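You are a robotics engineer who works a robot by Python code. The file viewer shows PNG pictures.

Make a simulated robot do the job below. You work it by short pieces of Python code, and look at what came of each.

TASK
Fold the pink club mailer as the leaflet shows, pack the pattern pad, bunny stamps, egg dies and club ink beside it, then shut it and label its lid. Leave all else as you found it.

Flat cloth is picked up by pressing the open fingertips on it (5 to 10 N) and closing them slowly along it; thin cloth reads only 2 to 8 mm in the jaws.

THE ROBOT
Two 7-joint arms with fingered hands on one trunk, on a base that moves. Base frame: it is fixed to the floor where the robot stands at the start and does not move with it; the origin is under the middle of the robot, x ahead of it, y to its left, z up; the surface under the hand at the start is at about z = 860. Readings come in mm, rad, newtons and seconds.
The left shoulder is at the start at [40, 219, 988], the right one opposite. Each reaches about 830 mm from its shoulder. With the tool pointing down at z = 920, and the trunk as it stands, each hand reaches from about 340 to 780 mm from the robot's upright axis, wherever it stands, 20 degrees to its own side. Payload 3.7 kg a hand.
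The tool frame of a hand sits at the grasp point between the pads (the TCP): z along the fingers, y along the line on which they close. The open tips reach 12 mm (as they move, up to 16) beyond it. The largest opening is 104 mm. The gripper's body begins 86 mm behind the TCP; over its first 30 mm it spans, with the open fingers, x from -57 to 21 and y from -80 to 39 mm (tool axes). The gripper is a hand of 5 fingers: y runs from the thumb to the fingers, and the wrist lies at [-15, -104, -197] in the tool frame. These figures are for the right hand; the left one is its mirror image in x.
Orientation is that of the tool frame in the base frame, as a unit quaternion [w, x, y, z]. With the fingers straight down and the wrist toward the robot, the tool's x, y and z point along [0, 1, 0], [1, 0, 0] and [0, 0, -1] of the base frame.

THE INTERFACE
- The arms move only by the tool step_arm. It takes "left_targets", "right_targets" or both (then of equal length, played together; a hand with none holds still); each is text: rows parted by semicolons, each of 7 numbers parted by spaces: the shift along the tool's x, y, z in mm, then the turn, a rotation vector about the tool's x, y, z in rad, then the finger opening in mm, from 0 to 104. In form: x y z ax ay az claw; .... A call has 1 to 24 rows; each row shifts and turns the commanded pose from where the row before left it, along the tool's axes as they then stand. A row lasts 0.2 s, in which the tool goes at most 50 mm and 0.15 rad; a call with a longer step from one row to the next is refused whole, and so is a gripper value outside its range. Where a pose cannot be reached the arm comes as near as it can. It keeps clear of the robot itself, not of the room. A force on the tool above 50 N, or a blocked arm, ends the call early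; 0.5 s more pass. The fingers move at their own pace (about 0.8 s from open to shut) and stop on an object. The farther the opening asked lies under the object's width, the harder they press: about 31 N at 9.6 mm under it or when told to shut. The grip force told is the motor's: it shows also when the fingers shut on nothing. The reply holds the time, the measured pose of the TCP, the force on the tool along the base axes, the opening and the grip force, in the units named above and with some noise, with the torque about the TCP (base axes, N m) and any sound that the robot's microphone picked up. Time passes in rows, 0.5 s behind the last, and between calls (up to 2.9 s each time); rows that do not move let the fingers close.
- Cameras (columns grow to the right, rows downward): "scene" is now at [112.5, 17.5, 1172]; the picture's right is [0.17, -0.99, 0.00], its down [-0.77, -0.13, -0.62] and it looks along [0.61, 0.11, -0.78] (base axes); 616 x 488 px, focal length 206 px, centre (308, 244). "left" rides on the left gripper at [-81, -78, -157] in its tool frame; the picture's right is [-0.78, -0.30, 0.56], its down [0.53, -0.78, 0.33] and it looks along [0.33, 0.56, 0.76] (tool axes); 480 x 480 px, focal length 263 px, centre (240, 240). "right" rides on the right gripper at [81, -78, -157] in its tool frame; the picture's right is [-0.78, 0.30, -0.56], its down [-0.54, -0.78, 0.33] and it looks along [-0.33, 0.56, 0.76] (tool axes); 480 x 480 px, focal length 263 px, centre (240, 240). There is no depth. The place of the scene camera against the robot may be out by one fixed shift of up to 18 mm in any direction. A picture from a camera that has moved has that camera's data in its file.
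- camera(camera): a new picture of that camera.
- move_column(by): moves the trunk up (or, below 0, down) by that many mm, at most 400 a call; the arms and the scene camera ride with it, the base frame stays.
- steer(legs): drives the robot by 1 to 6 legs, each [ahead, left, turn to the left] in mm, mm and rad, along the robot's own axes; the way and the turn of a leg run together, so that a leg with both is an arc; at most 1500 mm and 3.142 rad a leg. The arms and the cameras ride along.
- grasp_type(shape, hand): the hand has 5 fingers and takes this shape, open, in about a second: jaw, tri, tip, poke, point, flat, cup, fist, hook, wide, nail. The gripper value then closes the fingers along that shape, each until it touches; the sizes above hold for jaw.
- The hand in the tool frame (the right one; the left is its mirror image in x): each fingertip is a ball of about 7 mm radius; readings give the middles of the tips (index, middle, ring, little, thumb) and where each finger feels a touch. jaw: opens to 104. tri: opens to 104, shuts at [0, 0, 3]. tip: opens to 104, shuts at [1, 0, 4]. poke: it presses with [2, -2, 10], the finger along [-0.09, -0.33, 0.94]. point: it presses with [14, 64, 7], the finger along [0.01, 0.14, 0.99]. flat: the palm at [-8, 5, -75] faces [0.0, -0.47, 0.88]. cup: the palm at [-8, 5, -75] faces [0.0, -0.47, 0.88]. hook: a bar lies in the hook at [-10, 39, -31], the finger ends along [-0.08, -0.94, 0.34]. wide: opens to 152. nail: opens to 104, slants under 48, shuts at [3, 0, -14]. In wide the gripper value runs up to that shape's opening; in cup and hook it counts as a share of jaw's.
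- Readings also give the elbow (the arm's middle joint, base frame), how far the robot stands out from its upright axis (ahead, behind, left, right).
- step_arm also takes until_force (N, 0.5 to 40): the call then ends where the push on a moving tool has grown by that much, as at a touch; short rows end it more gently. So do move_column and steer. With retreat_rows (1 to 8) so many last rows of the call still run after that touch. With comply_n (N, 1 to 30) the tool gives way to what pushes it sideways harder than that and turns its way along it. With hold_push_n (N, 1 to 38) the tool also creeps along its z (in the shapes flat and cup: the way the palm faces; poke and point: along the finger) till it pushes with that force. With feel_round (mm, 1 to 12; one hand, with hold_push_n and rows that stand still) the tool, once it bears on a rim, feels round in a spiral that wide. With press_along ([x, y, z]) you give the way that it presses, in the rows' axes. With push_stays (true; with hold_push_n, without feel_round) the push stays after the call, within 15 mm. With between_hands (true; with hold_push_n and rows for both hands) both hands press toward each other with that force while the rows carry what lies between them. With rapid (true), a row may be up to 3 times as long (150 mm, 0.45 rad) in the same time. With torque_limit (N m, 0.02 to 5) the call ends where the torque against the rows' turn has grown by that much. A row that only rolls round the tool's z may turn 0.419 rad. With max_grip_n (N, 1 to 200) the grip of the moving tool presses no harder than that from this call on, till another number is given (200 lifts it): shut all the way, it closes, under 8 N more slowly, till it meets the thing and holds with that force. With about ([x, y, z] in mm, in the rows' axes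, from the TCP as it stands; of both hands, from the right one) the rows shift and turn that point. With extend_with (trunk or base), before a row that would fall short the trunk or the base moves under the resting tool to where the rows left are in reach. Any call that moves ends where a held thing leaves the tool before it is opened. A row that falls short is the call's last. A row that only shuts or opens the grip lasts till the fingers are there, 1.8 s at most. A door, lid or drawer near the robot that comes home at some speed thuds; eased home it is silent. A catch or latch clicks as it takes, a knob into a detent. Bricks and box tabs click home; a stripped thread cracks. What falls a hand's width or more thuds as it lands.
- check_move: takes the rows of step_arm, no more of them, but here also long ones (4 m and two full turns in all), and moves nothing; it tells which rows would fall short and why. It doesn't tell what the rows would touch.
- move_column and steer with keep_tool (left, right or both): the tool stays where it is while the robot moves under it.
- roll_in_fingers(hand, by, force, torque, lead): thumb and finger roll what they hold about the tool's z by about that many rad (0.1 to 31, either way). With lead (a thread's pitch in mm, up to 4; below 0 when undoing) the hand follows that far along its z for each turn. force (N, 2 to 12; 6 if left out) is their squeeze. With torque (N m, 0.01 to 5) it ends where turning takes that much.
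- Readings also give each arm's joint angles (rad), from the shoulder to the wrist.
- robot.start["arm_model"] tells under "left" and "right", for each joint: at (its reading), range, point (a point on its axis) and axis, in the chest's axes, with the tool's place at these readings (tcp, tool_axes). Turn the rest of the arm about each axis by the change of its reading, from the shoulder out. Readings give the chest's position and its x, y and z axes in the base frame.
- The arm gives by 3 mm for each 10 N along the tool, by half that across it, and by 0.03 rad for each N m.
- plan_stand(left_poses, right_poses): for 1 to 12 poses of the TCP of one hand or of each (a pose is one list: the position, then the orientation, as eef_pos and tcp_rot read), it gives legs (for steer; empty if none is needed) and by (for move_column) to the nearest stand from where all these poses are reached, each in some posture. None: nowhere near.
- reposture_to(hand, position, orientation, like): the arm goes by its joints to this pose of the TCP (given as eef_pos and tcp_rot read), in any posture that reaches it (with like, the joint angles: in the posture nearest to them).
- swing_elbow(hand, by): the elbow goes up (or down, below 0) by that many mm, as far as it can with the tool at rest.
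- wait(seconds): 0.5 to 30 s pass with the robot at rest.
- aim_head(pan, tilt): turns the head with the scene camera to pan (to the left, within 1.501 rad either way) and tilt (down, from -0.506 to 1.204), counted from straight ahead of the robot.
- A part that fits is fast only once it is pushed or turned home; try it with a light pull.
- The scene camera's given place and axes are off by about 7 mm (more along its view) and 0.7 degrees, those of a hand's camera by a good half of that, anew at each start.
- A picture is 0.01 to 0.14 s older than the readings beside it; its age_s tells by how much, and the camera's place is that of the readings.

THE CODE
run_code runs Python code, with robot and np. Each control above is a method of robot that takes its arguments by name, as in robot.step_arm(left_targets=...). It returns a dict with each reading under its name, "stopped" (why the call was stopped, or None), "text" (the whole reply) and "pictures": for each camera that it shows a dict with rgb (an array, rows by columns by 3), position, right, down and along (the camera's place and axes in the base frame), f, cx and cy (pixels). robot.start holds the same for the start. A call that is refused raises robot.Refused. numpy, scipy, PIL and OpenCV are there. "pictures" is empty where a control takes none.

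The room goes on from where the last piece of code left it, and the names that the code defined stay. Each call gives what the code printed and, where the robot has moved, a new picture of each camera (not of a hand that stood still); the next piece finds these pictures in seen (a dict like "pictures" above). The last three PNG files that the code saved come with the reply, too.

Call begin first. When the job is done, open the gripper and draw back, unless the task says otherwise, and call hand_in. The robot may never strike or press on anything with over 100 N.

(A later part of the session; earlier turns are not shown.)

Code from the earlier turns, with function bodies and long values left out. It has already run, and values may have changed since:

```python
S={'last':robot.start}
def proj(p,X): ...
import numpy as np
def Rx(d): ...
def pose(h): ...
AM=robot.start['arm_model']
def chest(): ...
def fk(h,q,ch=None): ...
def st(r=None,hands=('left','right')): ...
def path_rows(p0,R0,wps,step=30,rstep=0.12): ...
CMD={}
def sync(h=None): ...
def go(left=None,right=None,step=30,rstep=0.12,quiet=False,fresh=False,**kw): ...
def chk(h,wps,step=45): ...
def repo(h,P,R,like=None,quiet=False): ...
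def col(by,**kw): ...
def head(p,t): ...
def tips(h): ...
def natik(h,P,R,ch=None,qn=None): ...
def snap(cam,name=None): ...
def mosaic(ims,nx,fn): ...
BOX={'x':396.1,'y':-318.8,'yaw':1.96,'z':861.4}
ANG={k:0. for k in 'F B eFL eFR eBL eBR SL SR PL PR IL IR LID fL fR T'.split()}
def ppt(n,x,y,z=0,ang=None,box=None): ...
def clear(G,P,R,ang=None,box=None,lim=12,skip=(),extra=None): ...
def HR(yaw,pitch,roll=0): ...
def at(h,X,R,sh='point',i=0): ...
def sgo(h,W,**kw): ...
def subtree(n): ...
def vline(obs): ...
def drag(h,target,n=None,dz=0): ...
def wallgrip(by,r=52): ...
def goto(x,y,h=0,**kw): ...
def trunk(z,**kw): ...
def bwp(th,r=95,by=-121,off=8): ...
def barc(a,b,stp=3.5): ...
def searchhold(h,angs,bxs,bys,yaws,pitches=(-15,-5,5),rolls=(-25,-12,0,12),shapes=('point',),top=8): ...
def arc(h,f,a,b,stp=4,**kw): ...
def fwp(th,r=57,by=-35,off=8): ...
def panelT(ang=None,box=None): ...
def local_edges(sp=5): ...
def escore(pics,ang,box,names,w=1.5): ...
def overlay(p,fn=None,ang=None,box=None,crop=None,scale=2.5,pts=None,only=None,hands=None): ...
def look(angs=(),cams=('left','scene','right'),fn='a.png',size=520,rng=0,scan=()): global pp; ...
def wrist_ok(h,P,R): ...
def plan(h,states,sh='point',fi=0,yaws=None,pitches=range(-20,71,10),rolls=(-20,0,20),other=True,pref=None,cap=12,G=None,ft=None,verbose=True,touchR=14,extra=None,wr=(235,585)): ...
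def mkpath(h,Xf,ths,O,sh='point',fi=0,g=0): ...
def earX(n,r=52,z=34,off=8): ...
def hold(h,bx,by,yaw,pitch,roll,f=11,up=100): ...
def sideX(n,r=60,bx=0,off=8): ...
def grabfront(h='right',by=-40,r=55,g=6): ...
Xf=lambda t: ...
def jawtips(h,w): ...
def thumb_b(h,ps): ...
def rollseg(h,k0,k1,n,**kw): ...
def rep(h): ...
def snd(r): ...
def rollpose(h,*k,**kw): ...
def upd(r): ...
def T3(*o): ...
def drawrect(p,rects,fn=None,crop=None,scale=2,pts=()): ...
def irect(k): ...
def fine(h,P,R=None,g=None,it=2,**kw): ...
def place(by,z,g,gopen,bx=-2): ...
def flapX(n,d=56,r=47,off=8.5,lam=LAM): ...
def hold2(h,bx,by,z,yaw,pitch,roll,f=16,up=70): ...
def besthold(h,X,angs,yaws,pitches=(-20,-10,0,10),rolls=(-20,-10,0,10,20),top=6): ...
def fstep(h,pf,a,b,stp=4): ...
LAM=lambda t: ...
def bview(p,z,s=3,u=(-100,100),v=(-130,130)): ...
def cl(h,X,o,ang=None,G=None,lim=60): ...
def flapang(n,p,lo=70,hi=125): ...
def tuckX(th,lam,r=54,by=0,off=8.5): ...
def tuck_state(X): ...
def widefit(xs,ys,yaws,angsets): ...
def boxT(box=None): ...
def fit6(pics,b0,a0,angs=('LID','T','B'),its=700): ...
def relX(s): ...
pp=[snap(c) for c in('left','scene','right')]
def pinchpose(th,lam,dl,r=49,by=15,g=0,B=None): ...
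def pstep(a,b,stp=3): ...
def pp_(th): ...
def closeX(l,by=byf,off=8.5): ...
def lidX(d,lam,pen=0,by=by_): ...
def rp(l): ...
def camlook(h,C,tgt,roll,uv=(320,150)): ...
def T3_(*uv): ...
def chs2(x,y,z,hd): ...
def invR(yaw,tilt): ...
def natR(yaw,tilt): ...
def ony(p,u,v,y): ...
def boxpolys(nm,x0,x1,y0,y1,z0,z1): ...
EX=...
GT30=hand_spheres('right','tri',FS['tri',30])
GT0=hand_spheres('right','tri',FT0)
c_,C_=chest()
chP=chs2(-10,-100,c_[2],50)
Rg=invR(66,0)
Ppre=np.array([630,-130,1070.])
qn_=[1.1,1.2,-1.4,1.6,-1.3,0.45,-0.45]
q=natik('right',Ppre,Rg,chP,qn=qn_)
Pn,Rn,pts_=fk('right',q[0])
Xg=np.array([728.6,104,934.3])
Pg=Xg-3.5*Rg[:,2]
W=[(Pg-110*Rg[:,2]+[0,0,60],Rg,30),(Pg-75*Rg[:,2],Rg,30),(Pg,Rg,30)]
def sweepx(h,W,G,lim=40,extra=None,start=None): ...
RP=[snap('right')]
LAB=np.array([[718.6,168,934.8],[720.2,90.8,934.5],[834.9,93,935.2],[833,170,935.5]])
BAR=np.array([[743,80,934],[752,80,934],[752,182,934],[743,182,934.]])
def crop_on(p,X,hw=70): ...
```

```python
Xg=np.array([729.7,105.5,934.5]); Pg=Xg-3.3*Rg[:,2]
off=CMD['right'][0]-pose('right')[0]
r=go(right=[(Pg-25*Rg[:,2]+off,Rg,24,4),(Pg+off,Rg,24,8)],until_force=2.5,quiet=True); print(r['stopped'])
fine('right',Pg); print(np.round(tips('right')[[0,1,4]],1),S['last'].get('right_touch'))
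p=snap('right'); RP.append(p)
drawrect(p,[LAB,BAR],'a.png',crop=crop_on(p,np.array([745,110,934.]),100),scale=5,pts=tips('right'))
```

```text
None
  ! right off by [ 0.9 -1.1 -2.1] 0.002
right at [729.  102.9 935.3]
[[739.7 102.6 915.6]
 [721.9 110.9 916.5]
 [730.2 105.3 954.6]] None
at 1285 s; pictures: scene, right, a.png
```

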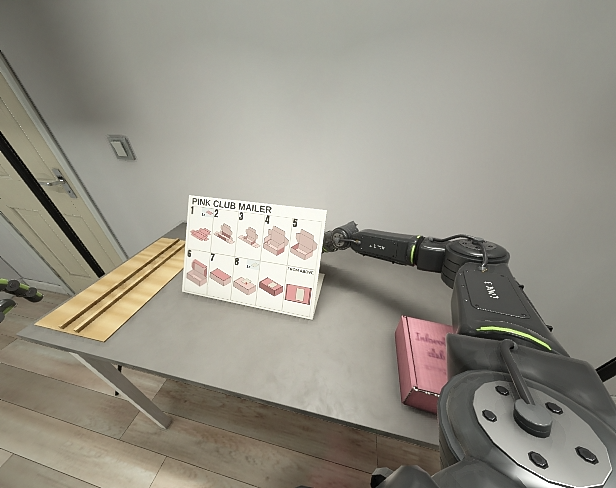

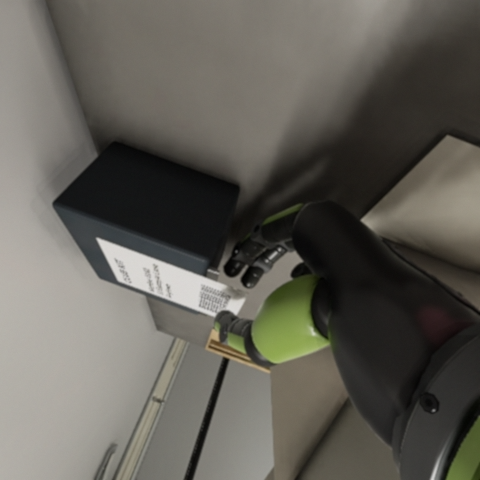

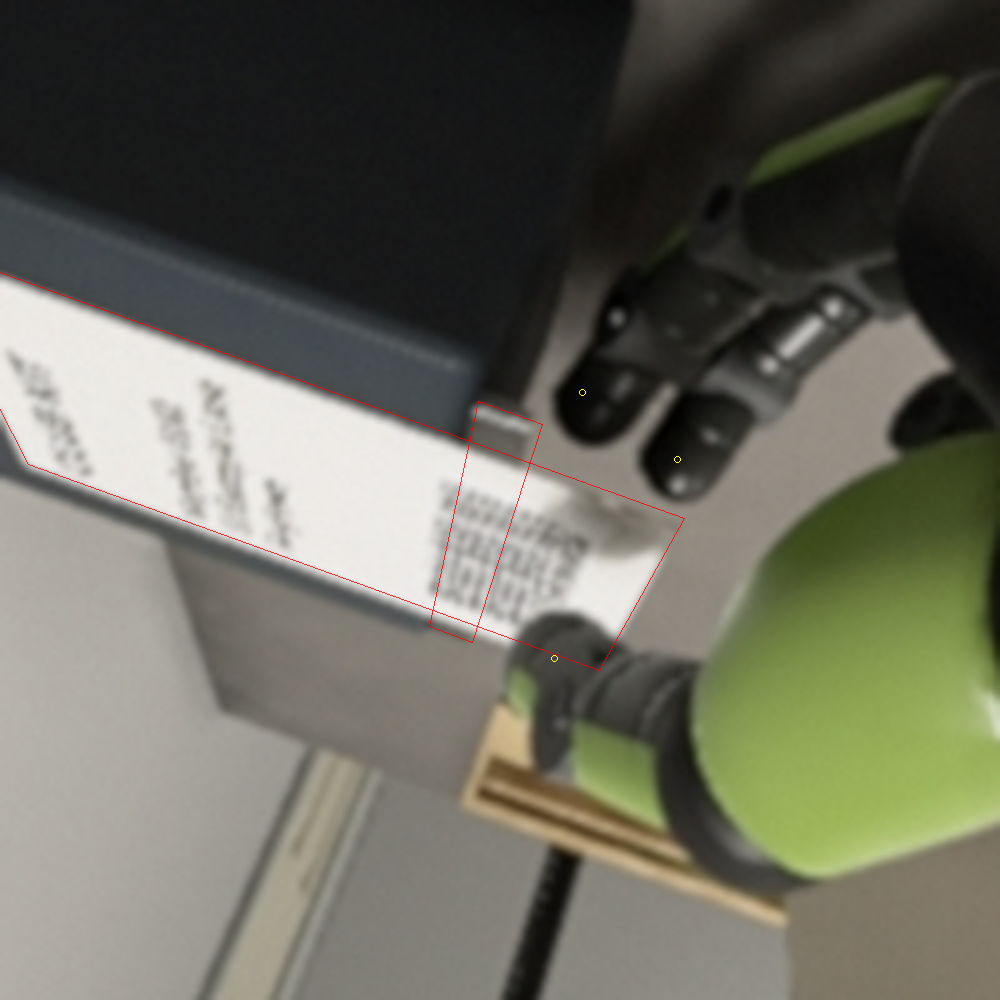

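```python
go(right=[(CMD['right'][0]+[-0.8,0,-0.5],Rg,24,2)],quiet=True)
r=go(right=[(CMD['right'][0],Rg,10,3),(CMD['right'][0],Rg,0,5)],max_grip_n=8)
print(np.round(tips('right')[[0,1,4]],1))
p=snap('right'); RP.append(p)
drawrect(p,[LAB,BAR],'a.png',crop=crop_on(p,np.array([755,110,934.]),110),scale=4.5,pts=tips('right'))
```

```text
t 1289.2 stopped: None
  right [728.0, 103.5, 934.6] z [ 0.41  0.91 -0.  ] y [-0. -0. -1.] F [-0.2, -0.7, 0.1] w 0.0 g 8.1 tri
     q [1.194, 1.229, -1.417, 1.428, -1.513, 0.435, -0.188] elb [476.6, -312.7, 1106.3]
  * left_mean force [0.02, 0.01, 0.02]
  * right_mean force [0.05, 0.0, 0.01]
  * right_touch [[8.6, -0.4, 3.4], [-11.0, 0.3, 2.2], None, None, [-0.2, -1.1, 2.5]]
  * right joints allow a turn about the tool's z of [1.745, -0.698]
[[737.9 103.6 930.1]
 [719.8 110.3 929.2]
 [729.4 104.3 940.8]]
at 1289 s; pictures: scene, right, a.png
```

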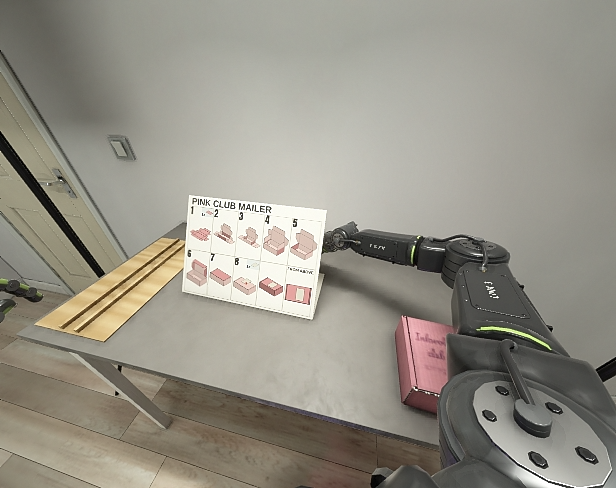

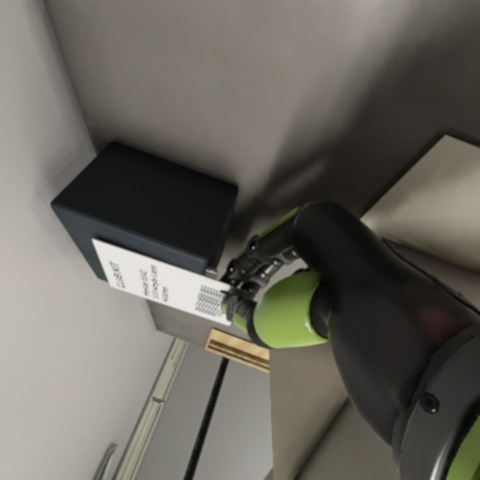

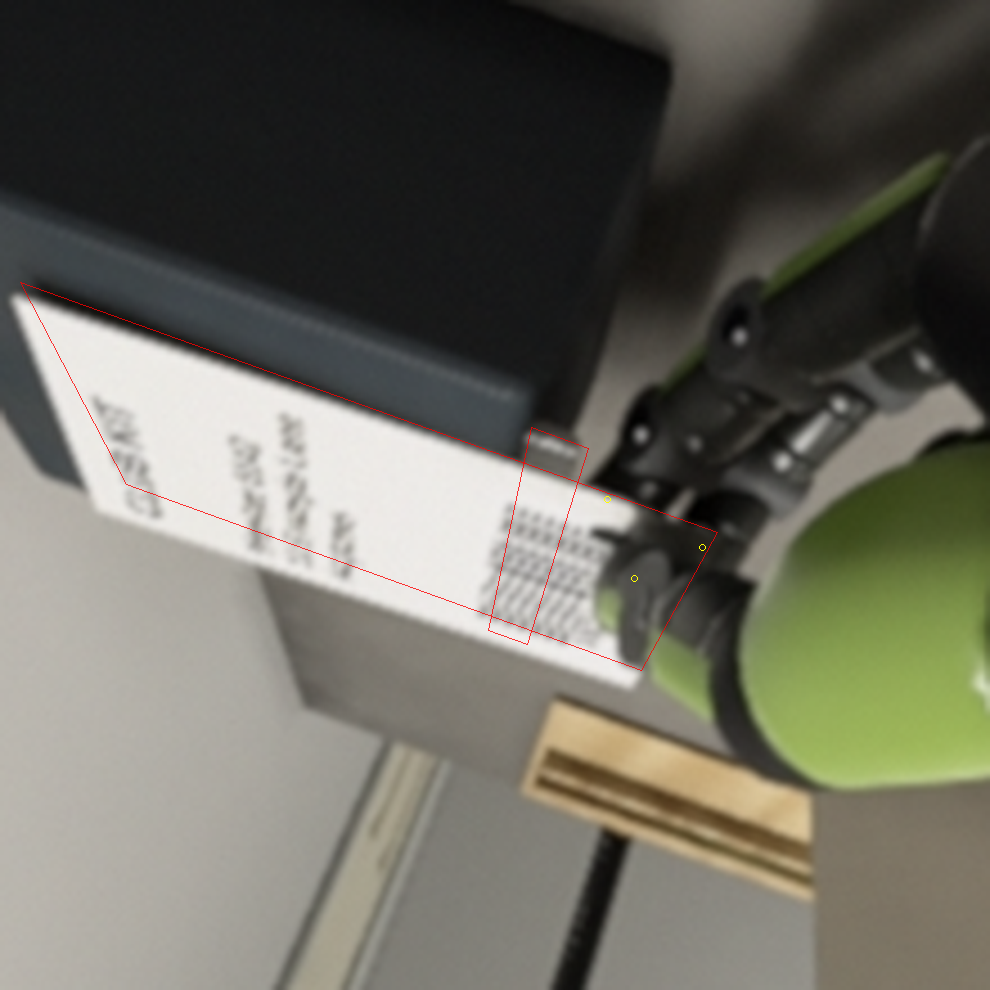

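```python
P=CMD['right'][0]
r=go(right=[(P+[0,0,8],Rg,0,4),(P+[0,0,28],Rg,0,4)],until_force=4,quiet=True); print(r['stopped'],r.get('right_touch'))
p1=snap('right')
if r.get('right_touch') and not r['stopped']:
    W=[(P+[-5,-70,60],Rg,0),(np.array([680,-150,1060.]),Rg,0)]
    t=chk('right',W); c=sweepx('right',W,GT0,45,EX); print(t[:60],c)
    if t.startswith('every'): go(right=W,step=15)
p2=snap('right')
mosaic([drawrect(p,[],crop=(60,180,300,420),scale=3.75) for p in(p1,p2)],2,'a.png')
```

```text
! right off by [ 0.4  0.1 -2.9] 0.005
None [[8.2, 0.4, 3.3], [-10.0, -0.7, 3.4], None, None, [0.1, -0.9, 2.9]]
every row is in reach
right fingertips at the last pose, as  {'index-blk_f': 19.8, 'index-blk_r': 20.2, 'index-blk_t': 19.8, 'index-bar_f': 11.9, 'index-bar_r': 11.9, 'index-bar_t': 11.9, 'middle-blk_f': 31.3, 'middle-blk_r': 34.0, 'middle-blk_t': 31.3, 'middle-bar_f': 22.6, 'middle-bar_r': 23.6, 'middle-bar_t': 22.6, 'little-strut': 38.7, 'little-wedge': 38.7, 'thumb-blk_f': 40.1, 'thumb-blk_r': 44.5, 'thumb-blk_t': 40.1, 'thumb-bar_f': 34.4, 'thumb-bar_r': 36.7, 'thumb-bar_t': 34.4, 'palm-strut': 40.6, 'palm-wedge': 40.6, 'wrist-leaf': 39.3}
t 1296.2 stopped: None
  right [681.3, -148.4, 1058.0] z [ 0.41  0.91 -0.  ] y [-0. -0. -1.] F [0.4, 0.3, 0.6] w 0.0 g 7.7 tri
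     q [1.304, 1.977, -1.384, 1.756, -0.873, 0.73, -0.792] elb [343.2, -484.3, 1187.7]
  * right_touch [[7.9, 0.4, 3.2], [-8.9, 0.1, 3.3], None, None, [0.3, -0.5, 2.9]]
  * right joints allow a turn about the tool's z of [6.283, -0.524]
  ! right off by [ 1.3  1.6 -2. ] 0.003
at 1296 s; pictures: scene, right, a.png
```

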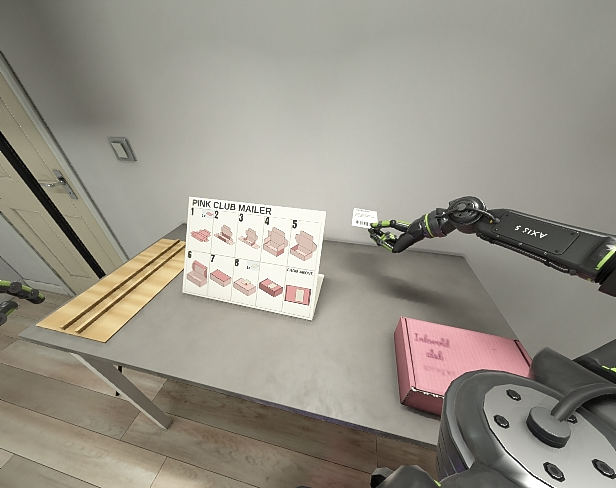

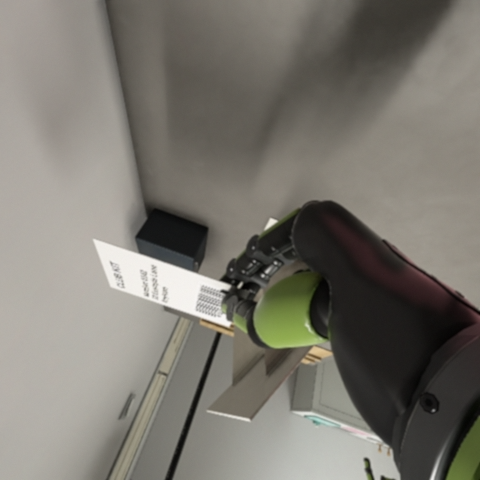

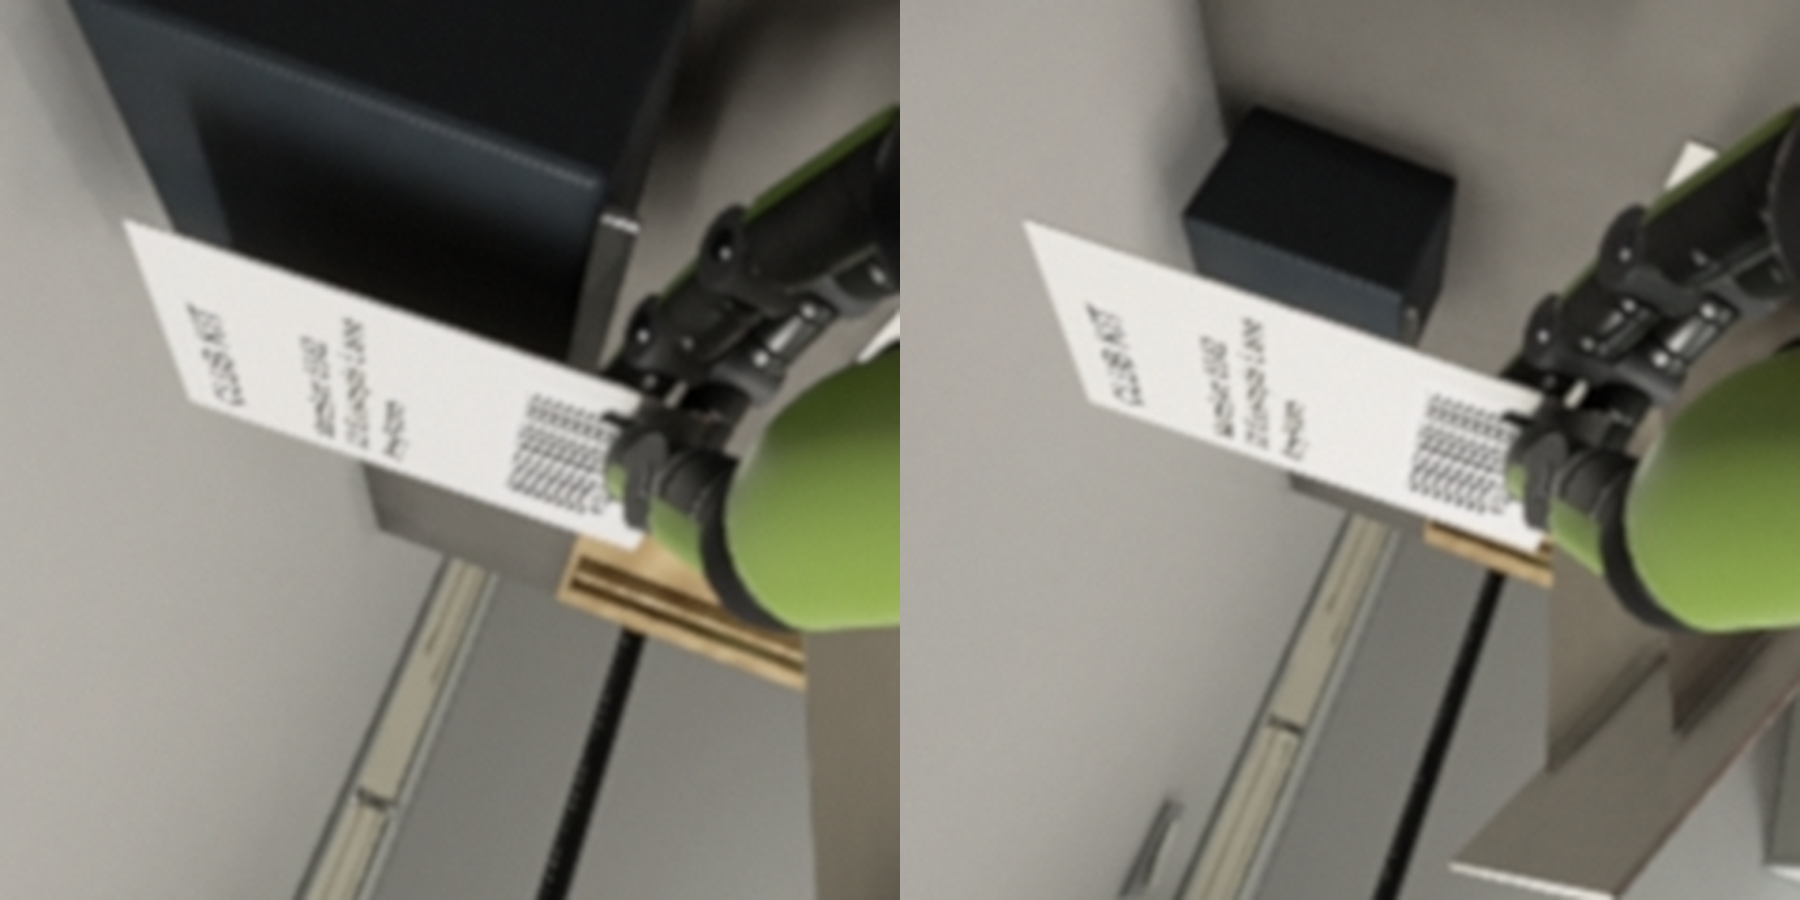

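```python
import inspect
st()
```

```text
t 1296.2 stopped: None
  left [176.2, 367.4, 1100.9] z [ 0.08  0.04 -1.  ] y [0.9  0.43 0.09] F [-0.6, 0.2, -0.3] w 96.0 g 0.1 point
     q [1.665, 0.92, -1.22, 2.002, 1.347, -1.354, 0.672] elb [-207.7, 383.0, 1183.6]
  right [681.3, -148.4, 1058.0] z [ 0.41  0.91 -0.  ] y [-0. -0. -1.] F [0.4, 0.3, 0.6] w 0.0 g 7.7 tri
     q [1.304, 1.977, -1.384, 1.756, -0.873, 0.73, -0.792] elb [343.2, -484.3, 1187.7]
  * right_touch [[7.9, 0.4, 3.2], [-8.9, 0.1, 3.3], None, None, [0.3, -0.5, 2.9]]
  * right joints allow a turn about the tool's z of [6.283, -0.524]
at 1296 s; pictures: none, as the robot has not moved
```

```python
ps=snap('scene'); pr=snap('right'); pl=snap('left')
from PIL import Image
Image.fromarray(ps['rgb']).resize((1232,976)).save('a.png')
Image.fromarray(pr['rgb']).resize((960,960)).save('b.png')
Image.fromarray(pl['rgb']).resize((960,960)).save('c.png')
print(S['last'].keys())
print(S['last']['text'])
```

```text
dict_keys(['stopped', 'text', 't', 'left_eef_pos', 'left_tcp_rot', 'left_contact_force', 'left_moment', 'left_gripper_width', 'left_grasp_force', 'left_shape', 'left_fingertips', 'left_joint angles', 'left_elbow', 'right_eef_pos', 'right_tcp_rot', 'right_contact_force', 'right_moment', 'right_gripper_width', 'right_grasp_force', 'right_shape', 'right_fingertips', 'right_touch', 'right_joint angles', 'right_elbow', "right joints allow a turn about the tool's z of", 'trunk travel left (down, up)', 'robot x, y, heading', 'stands out', 'chest position', 'chest axes', 'head pan, tilt', 'pictures'])
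t: 1296.2
left_eef_pos: [176.2, 367.4, 1100.9]
left_tcp_rot: [0.022, 0.534, 0.844, 0.038]
left_contact_force: [-0.6, 0.2, -0.3]
left_moment: [0.02, -0.03, -0.03]
left_gripper_width: 96.0
left_grasp_force: 0.1
left_shape: point
left_fingertips: [[-14.2, 61.8, 0.2], [8.6, -6.6, -56.8], [25.0, -9.8, -62.1], [37.7, -10.6, -66.8], [-17.9, 30.9, -26.4]]
left_joint angles: [1.665, 0.92, -1.22, 2.002, 1.347, -1.354, 0.672]
left_elbow: [-207.7, 383.0, 1183.6]
right_eef_pos: [681.3, -148.4, 1058.0]
right_tcp_rot: [-0.691, 0.692, -0.148, 0.146]
right_contact_force: [0.4, 0.3, 0.6]
right_moment: [0.01, -0.01, 0.01]
right_gripper_width: 0.0
right_grasp_force: 7.7
right_shape: tri
right_fingertips: [[9.0, 4.5, 4.1], [-8.9, 4.6, 3.3], [-24.9, -4.5, -66.7], [-37.0, -5.9, -71.2], [0.9, -6.2, 1.3]]
right_touch: [[7.9, 0.4, 3.2], [-8.9, 0.1, 3.3], -, -, [0.3, -0.5, 2.9]]
right_joint angles: [1.304, 1.977, -1.384, 1.756, -0.873, 0.73, -0.792]
right_elbow: [343.2, -484.3, 1187.7]
right joints allow a turn about the tool's z of: [6.283, -0.524]
trunk travel left (down, up): [-394.0, 77.0]
robot x, y, heading: [-13.1, -103.5, 0.868]
stands out: [545.0, 350.0, 530.0, 659.0]
chest position: [-12.9, -103.7, 1153.3]
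chest axes: [[0.6443, 0.7648, -0.0005], [-0.7648, 0.6443, 0.0012], [0.0013, -0.0004, 1.0]]
head pan, tilt: [-0.649, 0.6]
at 1296 s; pictures: a.png, b.png, c.png
```

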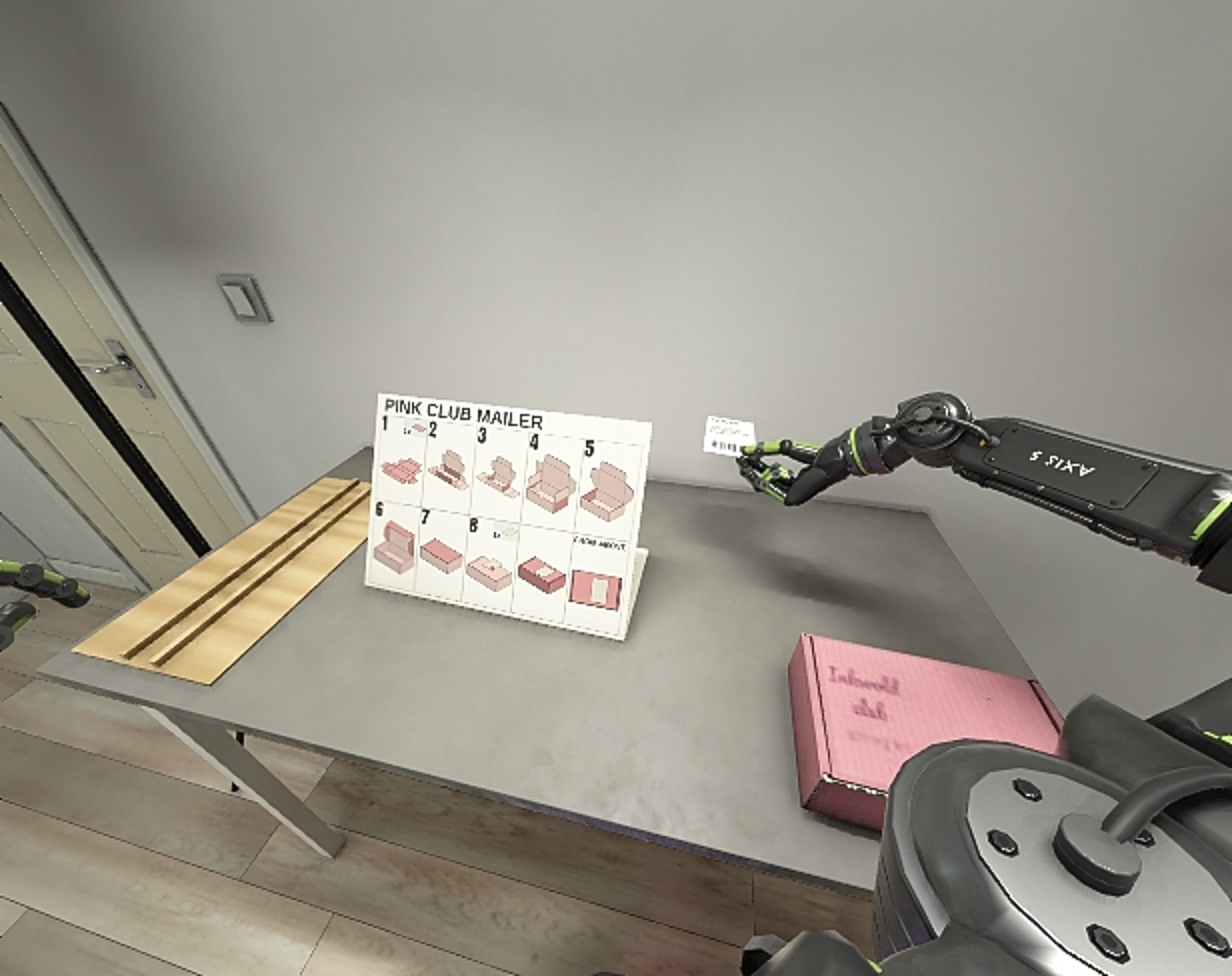

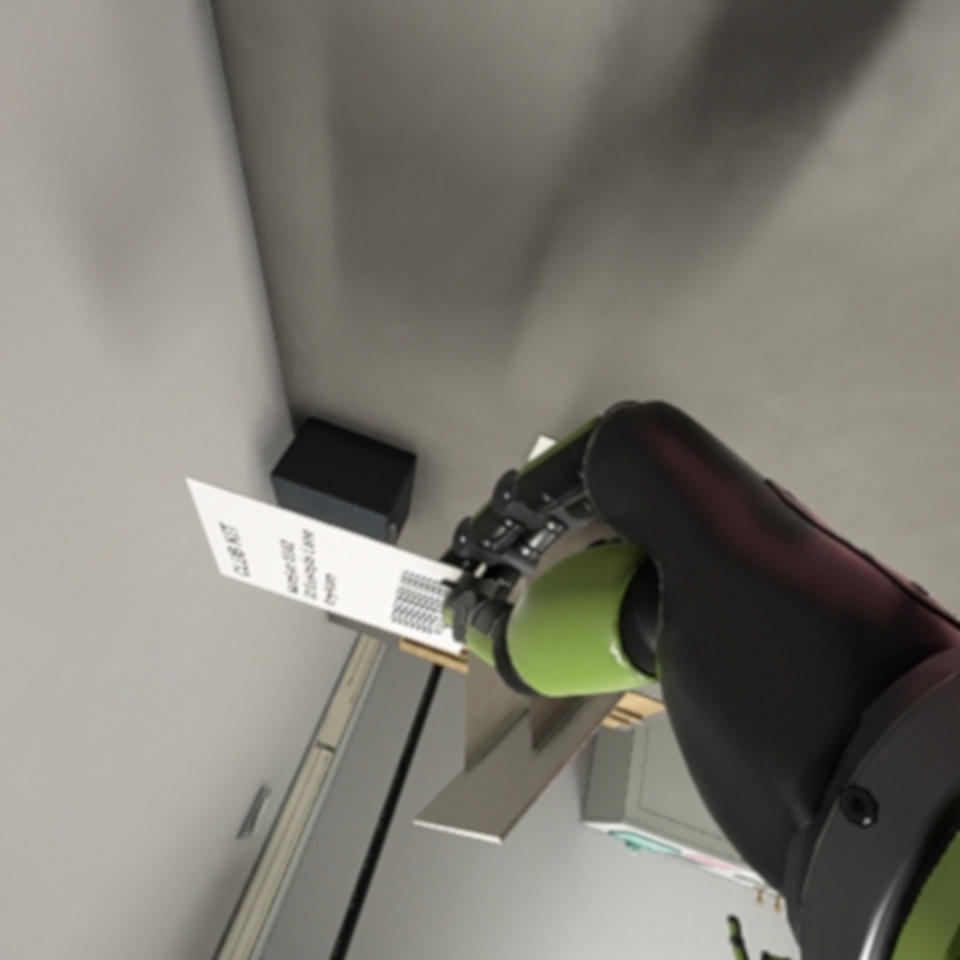

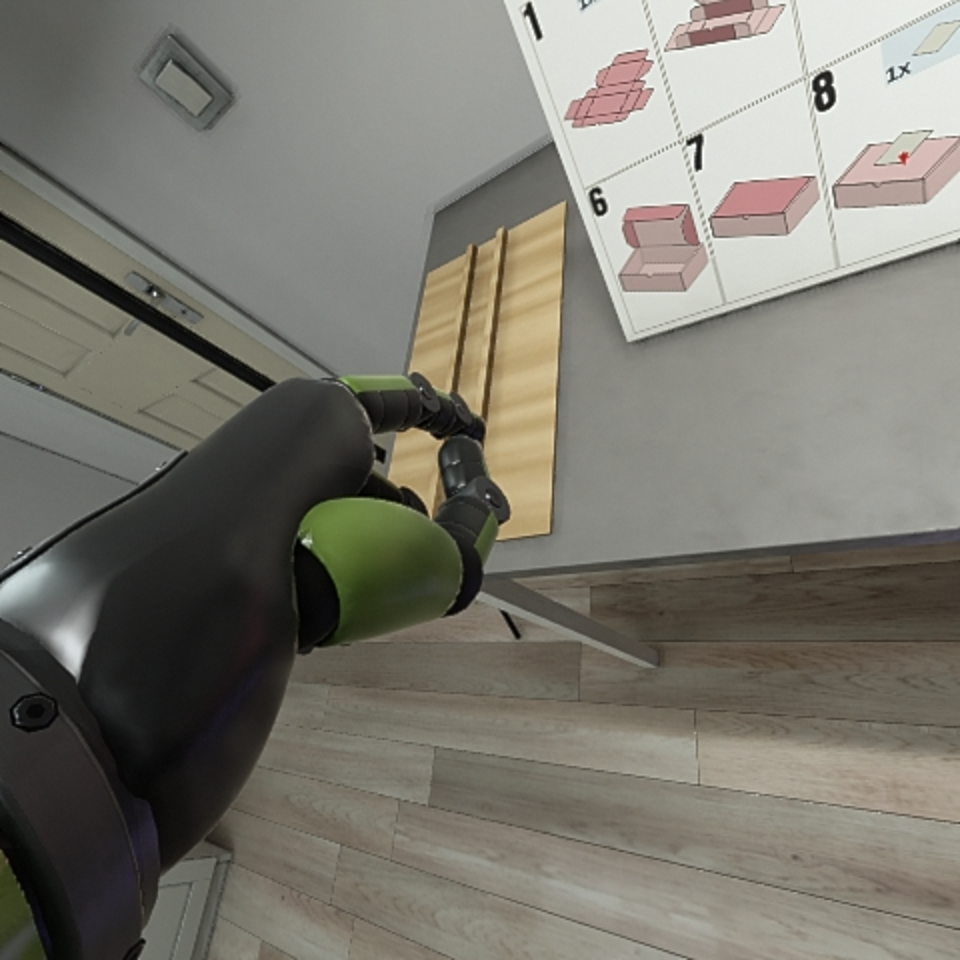

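```python
import dis
print(pose('right'))
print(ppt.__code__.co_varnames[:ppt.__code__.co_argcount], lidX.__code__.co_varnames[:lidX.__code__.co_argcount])
print(ANG, BOX)
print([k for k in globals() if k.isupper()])
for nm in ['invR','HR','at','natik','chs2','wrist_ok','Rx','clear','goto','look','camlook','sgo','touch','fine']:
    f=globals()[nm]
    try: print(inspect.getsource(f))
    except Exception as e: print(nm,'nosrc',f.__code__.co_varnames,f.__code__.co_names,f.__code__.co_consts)
```

```text
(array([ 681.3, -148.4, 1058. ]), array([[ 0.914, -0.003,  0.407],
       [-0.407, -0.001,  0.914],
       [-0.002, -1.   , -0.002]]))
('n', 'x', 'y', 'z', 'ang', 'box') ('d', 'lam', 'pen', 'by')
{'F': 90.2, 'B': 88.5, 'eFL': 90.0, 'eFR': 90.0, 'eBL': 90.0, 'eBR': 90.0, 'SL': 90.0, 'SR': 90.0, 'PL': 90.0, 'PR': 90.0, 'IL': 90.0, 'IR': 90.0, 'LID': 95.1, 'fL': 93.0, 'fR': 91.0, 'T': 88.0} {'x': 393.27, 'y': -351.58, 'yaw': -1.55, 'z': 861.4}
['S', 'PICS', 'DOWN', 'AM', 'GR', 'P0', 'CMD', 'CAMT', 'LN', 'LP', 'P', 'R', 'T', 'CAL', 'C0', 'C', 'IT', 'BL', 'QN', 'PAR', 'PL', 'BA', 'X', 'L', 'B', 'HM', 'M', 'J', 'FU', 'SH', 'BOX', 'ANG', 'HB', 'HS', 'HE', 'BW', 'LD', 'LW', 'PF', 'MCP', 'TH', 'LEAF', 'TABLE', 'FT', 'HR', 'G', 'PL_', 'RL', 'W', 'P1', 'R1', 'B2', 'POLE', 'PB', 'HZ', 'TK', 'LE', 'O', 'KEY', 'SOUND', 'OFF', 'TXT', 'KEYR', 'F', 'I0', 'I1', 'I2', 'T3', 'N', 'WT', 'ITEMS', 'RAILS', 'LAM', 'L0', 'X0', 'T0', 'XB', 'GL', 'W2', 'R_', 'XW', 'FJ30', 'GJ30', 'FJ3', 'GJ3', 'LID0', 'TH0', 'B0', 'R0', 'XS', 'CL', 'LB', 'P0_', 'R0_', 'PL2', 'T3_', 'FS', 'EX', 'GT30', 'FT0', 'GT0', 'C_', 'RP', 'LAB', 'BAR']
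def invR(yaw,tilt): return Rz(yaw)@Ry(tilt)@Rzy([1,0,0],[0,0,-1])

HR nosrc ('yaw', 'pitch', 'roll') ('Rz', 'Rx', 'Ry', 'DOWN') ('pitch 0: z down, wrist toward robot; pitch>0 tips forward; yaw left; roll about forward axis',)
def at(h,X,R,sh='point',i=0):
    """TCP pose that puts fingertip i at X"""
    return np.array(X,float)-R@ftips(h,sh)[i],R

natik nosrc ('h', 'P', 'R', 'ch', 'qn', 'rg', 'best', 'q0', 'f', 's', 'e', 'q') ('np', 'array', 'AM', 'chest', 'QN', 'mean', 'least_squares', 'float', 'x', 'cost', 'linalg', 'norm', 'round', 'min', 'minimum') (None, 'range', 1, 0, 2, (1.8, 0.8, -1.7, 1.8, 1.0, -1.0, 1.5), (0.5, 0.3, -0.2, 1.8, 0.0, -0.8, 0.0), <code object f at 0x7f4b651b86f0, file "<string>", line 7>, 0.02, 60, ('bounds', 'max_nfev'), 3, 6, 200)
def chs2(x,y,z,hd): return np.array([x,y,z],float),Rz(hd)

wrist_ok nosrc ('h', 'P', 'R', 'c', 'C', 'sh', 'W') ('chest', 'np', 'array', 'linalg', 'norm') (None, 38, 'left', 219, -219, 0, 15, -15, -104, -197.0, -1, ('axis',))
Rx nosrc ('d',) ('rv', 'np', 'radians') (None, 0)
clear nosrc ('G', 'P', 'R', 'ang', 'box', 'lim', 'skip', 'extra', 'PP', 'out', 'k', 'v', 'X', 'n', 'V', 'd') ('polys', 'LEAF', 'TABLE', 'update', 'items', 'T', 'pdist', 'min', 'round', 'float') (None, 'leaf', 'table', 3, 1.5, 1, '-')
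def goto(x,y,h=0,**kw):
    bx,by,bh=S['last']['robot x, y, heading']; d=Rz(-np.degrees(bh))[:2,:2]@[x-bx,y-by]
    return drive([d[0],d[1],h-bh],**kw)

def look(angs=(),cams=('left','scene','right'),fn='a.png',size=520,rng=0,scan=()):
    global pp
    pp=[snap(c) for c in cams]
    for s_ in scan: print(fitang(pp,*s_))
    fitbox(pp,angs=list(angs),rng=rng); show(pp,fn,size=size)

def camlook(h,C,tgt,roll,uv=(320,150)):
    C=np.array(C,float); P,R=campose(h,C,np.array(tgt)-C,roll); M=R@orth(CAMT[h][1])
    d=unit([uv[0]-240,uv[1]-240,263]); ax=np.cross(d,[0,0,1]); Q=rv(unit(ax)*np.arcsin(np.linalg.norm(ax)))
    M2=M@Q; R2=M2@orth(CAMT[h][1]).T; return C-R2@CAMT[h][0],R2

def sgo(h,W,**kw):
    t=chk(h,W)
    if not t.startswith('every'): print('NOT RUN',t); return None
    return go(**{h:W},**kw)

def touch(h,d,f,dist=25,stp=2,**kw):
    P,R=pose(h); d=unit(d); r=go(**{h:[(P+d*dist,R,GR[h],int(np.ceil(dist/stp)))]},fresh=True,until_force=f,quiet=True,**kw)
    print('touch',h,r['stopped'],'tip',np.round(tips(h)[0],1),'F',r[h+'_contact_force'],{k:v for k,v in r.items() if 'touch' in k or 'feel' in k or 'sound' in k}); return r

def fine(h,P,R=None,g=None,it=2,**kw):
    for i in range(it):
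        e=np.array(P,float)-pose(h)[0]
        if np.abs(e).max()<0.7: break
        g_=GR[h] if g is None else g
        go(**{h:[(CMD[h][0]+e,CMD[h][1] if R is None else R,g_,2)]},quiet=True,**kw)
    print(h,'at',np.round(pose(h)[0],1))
at 1296 s; pictures: none, as the robot has not moved
```

```python
r=goto(-160,-170,0.868); 
r=goto(-160,-170,0.0)
r=head(-0.2,0.75)
st()
print(S['last']['robot x, y, heading'])
```

```text
base [-158.7, -168.3, 0.872] None
base [-158.3, -166.3, -0.023] None
t 1302.2 stopped: None
  left [327.5, -21.8, 1101.1] z [ 0.08 -0.04 -1.  ] y [ 0.9  -0.43  0.09] F [0.4, 0.1, -0.3] w 96.0 g 0.1 point
     q [1.665, 0.92, -1.218, 2.002, 1.347, -1.354, 0.672] elb [95.1, 288.7, 1179.3]
  right [243.2, -738.1, 1059.9] z [ 0.97  0.26 -0.  ] y [-0.  0. -1.] F [-0.4, 0.1, 0.1] w 0.3 g 8.2 tri
     q [1.304, 1.977, -1.384, 1.756, -0.871, 0.731, -0.792] elb [-233.1, -688.0, 1189.5]
  * right_touch [[8.1, -0.7, 3.0], [-8.4, 0.3, 3.3], None, None, [0.4, -1.5, 2.4]]
[-158.3, -166.3, -0.021]
at 1302 s; pictures: scene, right, left
```

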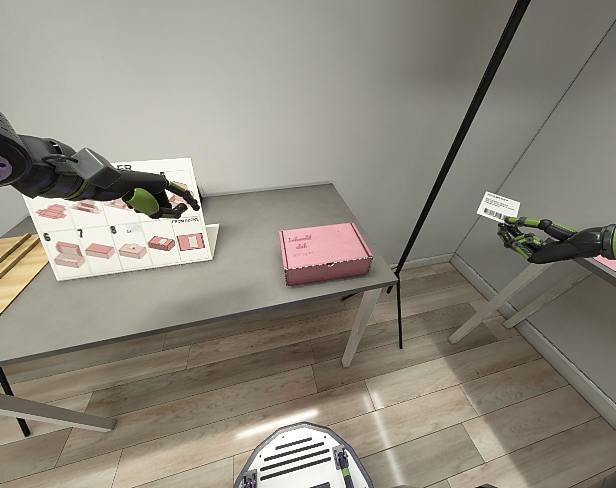

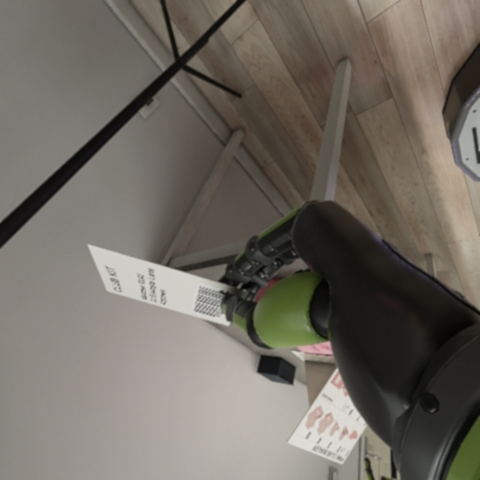

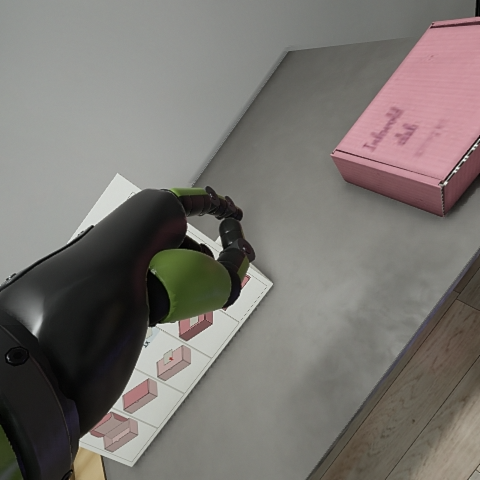

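```python
print(S['last']['chest position'])
Rp_=Rx(-30)@invR(64,0)
print(np.round(Rp_,2))
Pp_=np.array([347,-395,958.])
qr=np.array(S['last']['right_joint angles']); ql=np.array(S['last']['left_joint angles'])
for (bx_,by_,bz_) in [(-150,-350,1153),(-150,-280,1153),(-150,-420,1153),(-100,-350,1153),(-200,-350,1153),(-150,-350,1080)]:
    ch=chs2(bx_,by_,bz_,0)
    print((bx_,by_,bz_), natik('right',Pp_,Rp_,ch,qr))
    Rl=HR(-45,15); Pl,_=at('left',[393,-340,942],Rl)
    print('    L',natik('left',Pl,Rl,ch,ql))
print([j['range'] for j in AM['right']['joints']] if 'joints' in AM['right'] else AM['right'].keys())
```

```text
[-158.0, -170.6, 1152.6]
[[ 0.9   0.    0.44]
 [-0.38 -0.5   0.78]
 [ 0.22 -0.87 -0.45]]
(-150, -350, 1153) (array([ 1.509,  0.717, -1.564,  1.982, -1.891,  1.138,  0.105]), 0.0, 0.0, 0.53)
    L (array([ 1.213,  0.799, -1.338,  1.925,  0.987, -0.774,  0.443]), 0.0, 0.0, 0.59)
(-150, -280, 1153) (array([ 1.471,  0.923, -1.517,  2.018, -1.819,  1.114, -0.086]), 0.0, 0.0, 0.5)
    L (array([ 1.223,  0.596, -1.353,  1.871,  0.843, -0.866,  0.596]), 0.0, 0.0, 0.64)
(-150, -420, 1153) (array([ 1.547,  0.5  , -1.609,  1.894, -1.927,  1.147,  0.249]), 0.0, 0.0, 0.62)
    L (array([ 1.208,  0.986, -1.332,  1.926,  1.201, -0.68 ,  0.209]), 0.0, 0.0, 0.59)
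(-100, -350, 1153) (array([ 1.494,  0.767, -1.558,  2.175, -1.959,  1.189,  0.249]), 0.0, 0.0, 0.34)
    L (array([ 1.172,  0.872, -1.334,  2.123,  0.861, -0.831,  0.593]), 0.0, 0.0, 0.39)
(-200, -350, 1153) (array([ 1.523,  0.648, -1.573,  1.773, -1.815,  1.095, -0.045]), 0.0, 0.0, 0.74)
    L (array([ 1.245,  0.711, -1.334,  1.709,  1.125, -0.734,  0.265]), 0.0, 0.0, 0.8)
(-150, -350, 1080) (array([ 1.708,  0.712, -1.56 ,  1.969, -1.691,  1.198,  0.081]), 0.0, 0.0, 0.54)
    L (array([ 1.364,  0.801, -1.287,  1.948,  1.15 , -0.896,  0.426]), 0.0, 0.0, 0.56)
dict_keys(['at', 'range', 'point', 'axis', 'slides', 'tcp', 'tool_axes'])
at 1302 s; pictures: none, as the robot has not moved
```

```python
sync()
W=[(np.array([330,-290,1065.]),invR(64,0),0)]
print(chk('right',W))
r=sgo('right',W,step=22,rstep=0.07)
r=goto(-150,-340,0.0)
r=head(-0.05,0.8)
st()
```

```text
every row is in reach
right fingertips at the last pose, as now bent (base frame): [[338.0, -290.0, 1060.0], [321.0, -282.0, 1059.0], [277.0, -338.0, 1068.0], [264.0, -337.0, 1070.0], [329.0, -287.0, 1071.0]]
t 1306.9 stopped: None
  right [328.9, -288.2, 1064.8] z [0.44 0.9  0.  ] y [ 0.  0. -1.] F [-0.3, -0.9, -0.5] w 0.3 g 7.9 tri
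     q [1.365, 1.115, -1.244, 2.032, -1.34, 0.84, -0.312] elb [26.7, -665.2, 1122.7]
  * right_touch [[8.6, -0.8, 2.6], [-9.2, -0.5, 2.9], None, None, [1.1, -0.6, 3.2]]
  * right joints allow a turn about the tool's z of [4.712, -1.047]
base [-147.5, -340.1, 0.001] None
t 1310.0 stopped: None
  left [335.3, -184.8, 1100.1] z [ 0.08 -0.04 -1.  ] y [ 0.91 -0.41  0.09] F [0.1, -0.1, 0.3] w 96.0 g 0.0 point
     q [1.679, 0.916, -1.211, 1.995, 1.36, -1.367, 0.668] elb [97.5, 115.8, 1181.3]
  right [341.9, -453.4, 1065.1] z [ 0.42  0.91 -0.  ] y [-0. -0. -1.] F [0.4, -0.2, 0.3] w 0.3 g 7.8 tri
     q [1.365, 1.115, -1.244, 2.026, -1.337, 0.841, -0.318] elb [45.4, -836.6, 1120.5]
  * right_touch [[7.2, -1.1, 3.6], [-8.5, 0.1, 3.0], None, None, [0.0, -0.9, 3.7]]
at 1310 s; pictures: scene, right, left
```

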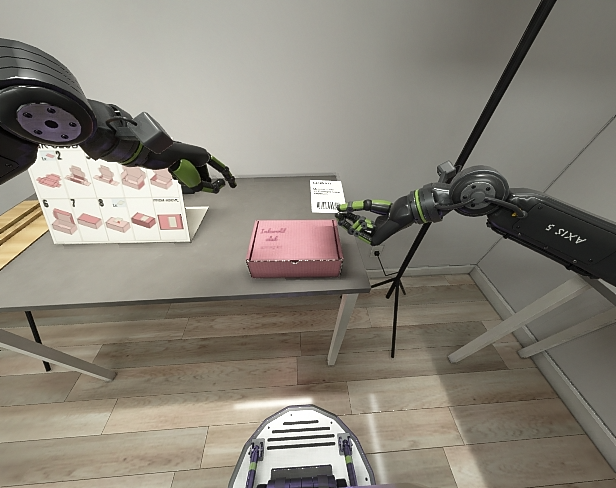

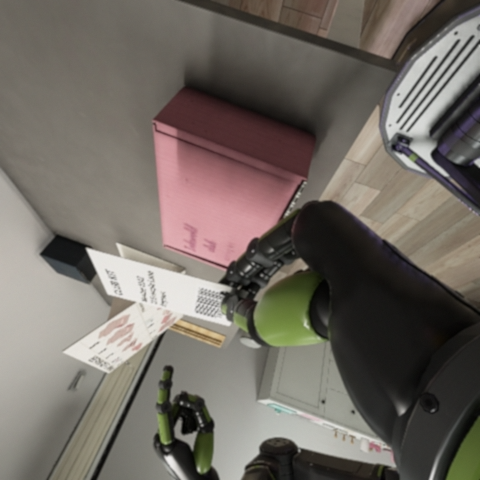

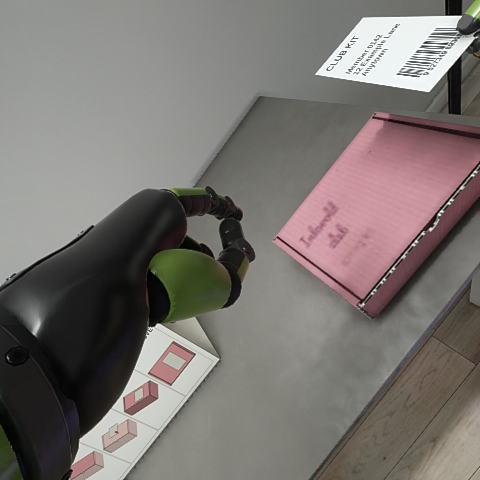

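```python
look(fn='b.png')
pl,ps,pr=pp
def zoom(p,box,sc):
    return Image.fromarray(p['rgb']).crop(box).resize(((box[2]-box[0])*sc,(box[3]-box[1])*sc),Image.BICUBIC)
im=Image.new('RGB',(1500,1100))
im.paste(zoom(pl,(300,0,480,110),5),(0,0))
im.paste(zoom(ps,(300,170,360,225),10),(900,0))
im.paste(zoom(pr,(70,230,250,340),5),(0,550))
im.save('a.png')
print(BOX,ANG)
```

```text
box {'x': 394.43, 'y': -350.84, 'yaw': -0.61, 'z': 861.4} {} score 14733
{'x': 394.43, 'y': -350.84, 'yaw': -0.61, 'z': 861.4} {'F': 90.2, 'B': 88.5, 'eFL': 90.0, 'eFR': 90.0, 'eBL': 90.0, 'eBR': 90.0, 'SL': 90.0, 'SR': 90.0, 'PL': 90.0, 'PR': 90.0, 'IL': 90.0, 'IR': 90.0, 'LID': 95.1, 'fL': 93.0, 'fR': 91.0, 'T': 88.0}
at 1310 s; pictures: b.png, a.png
```

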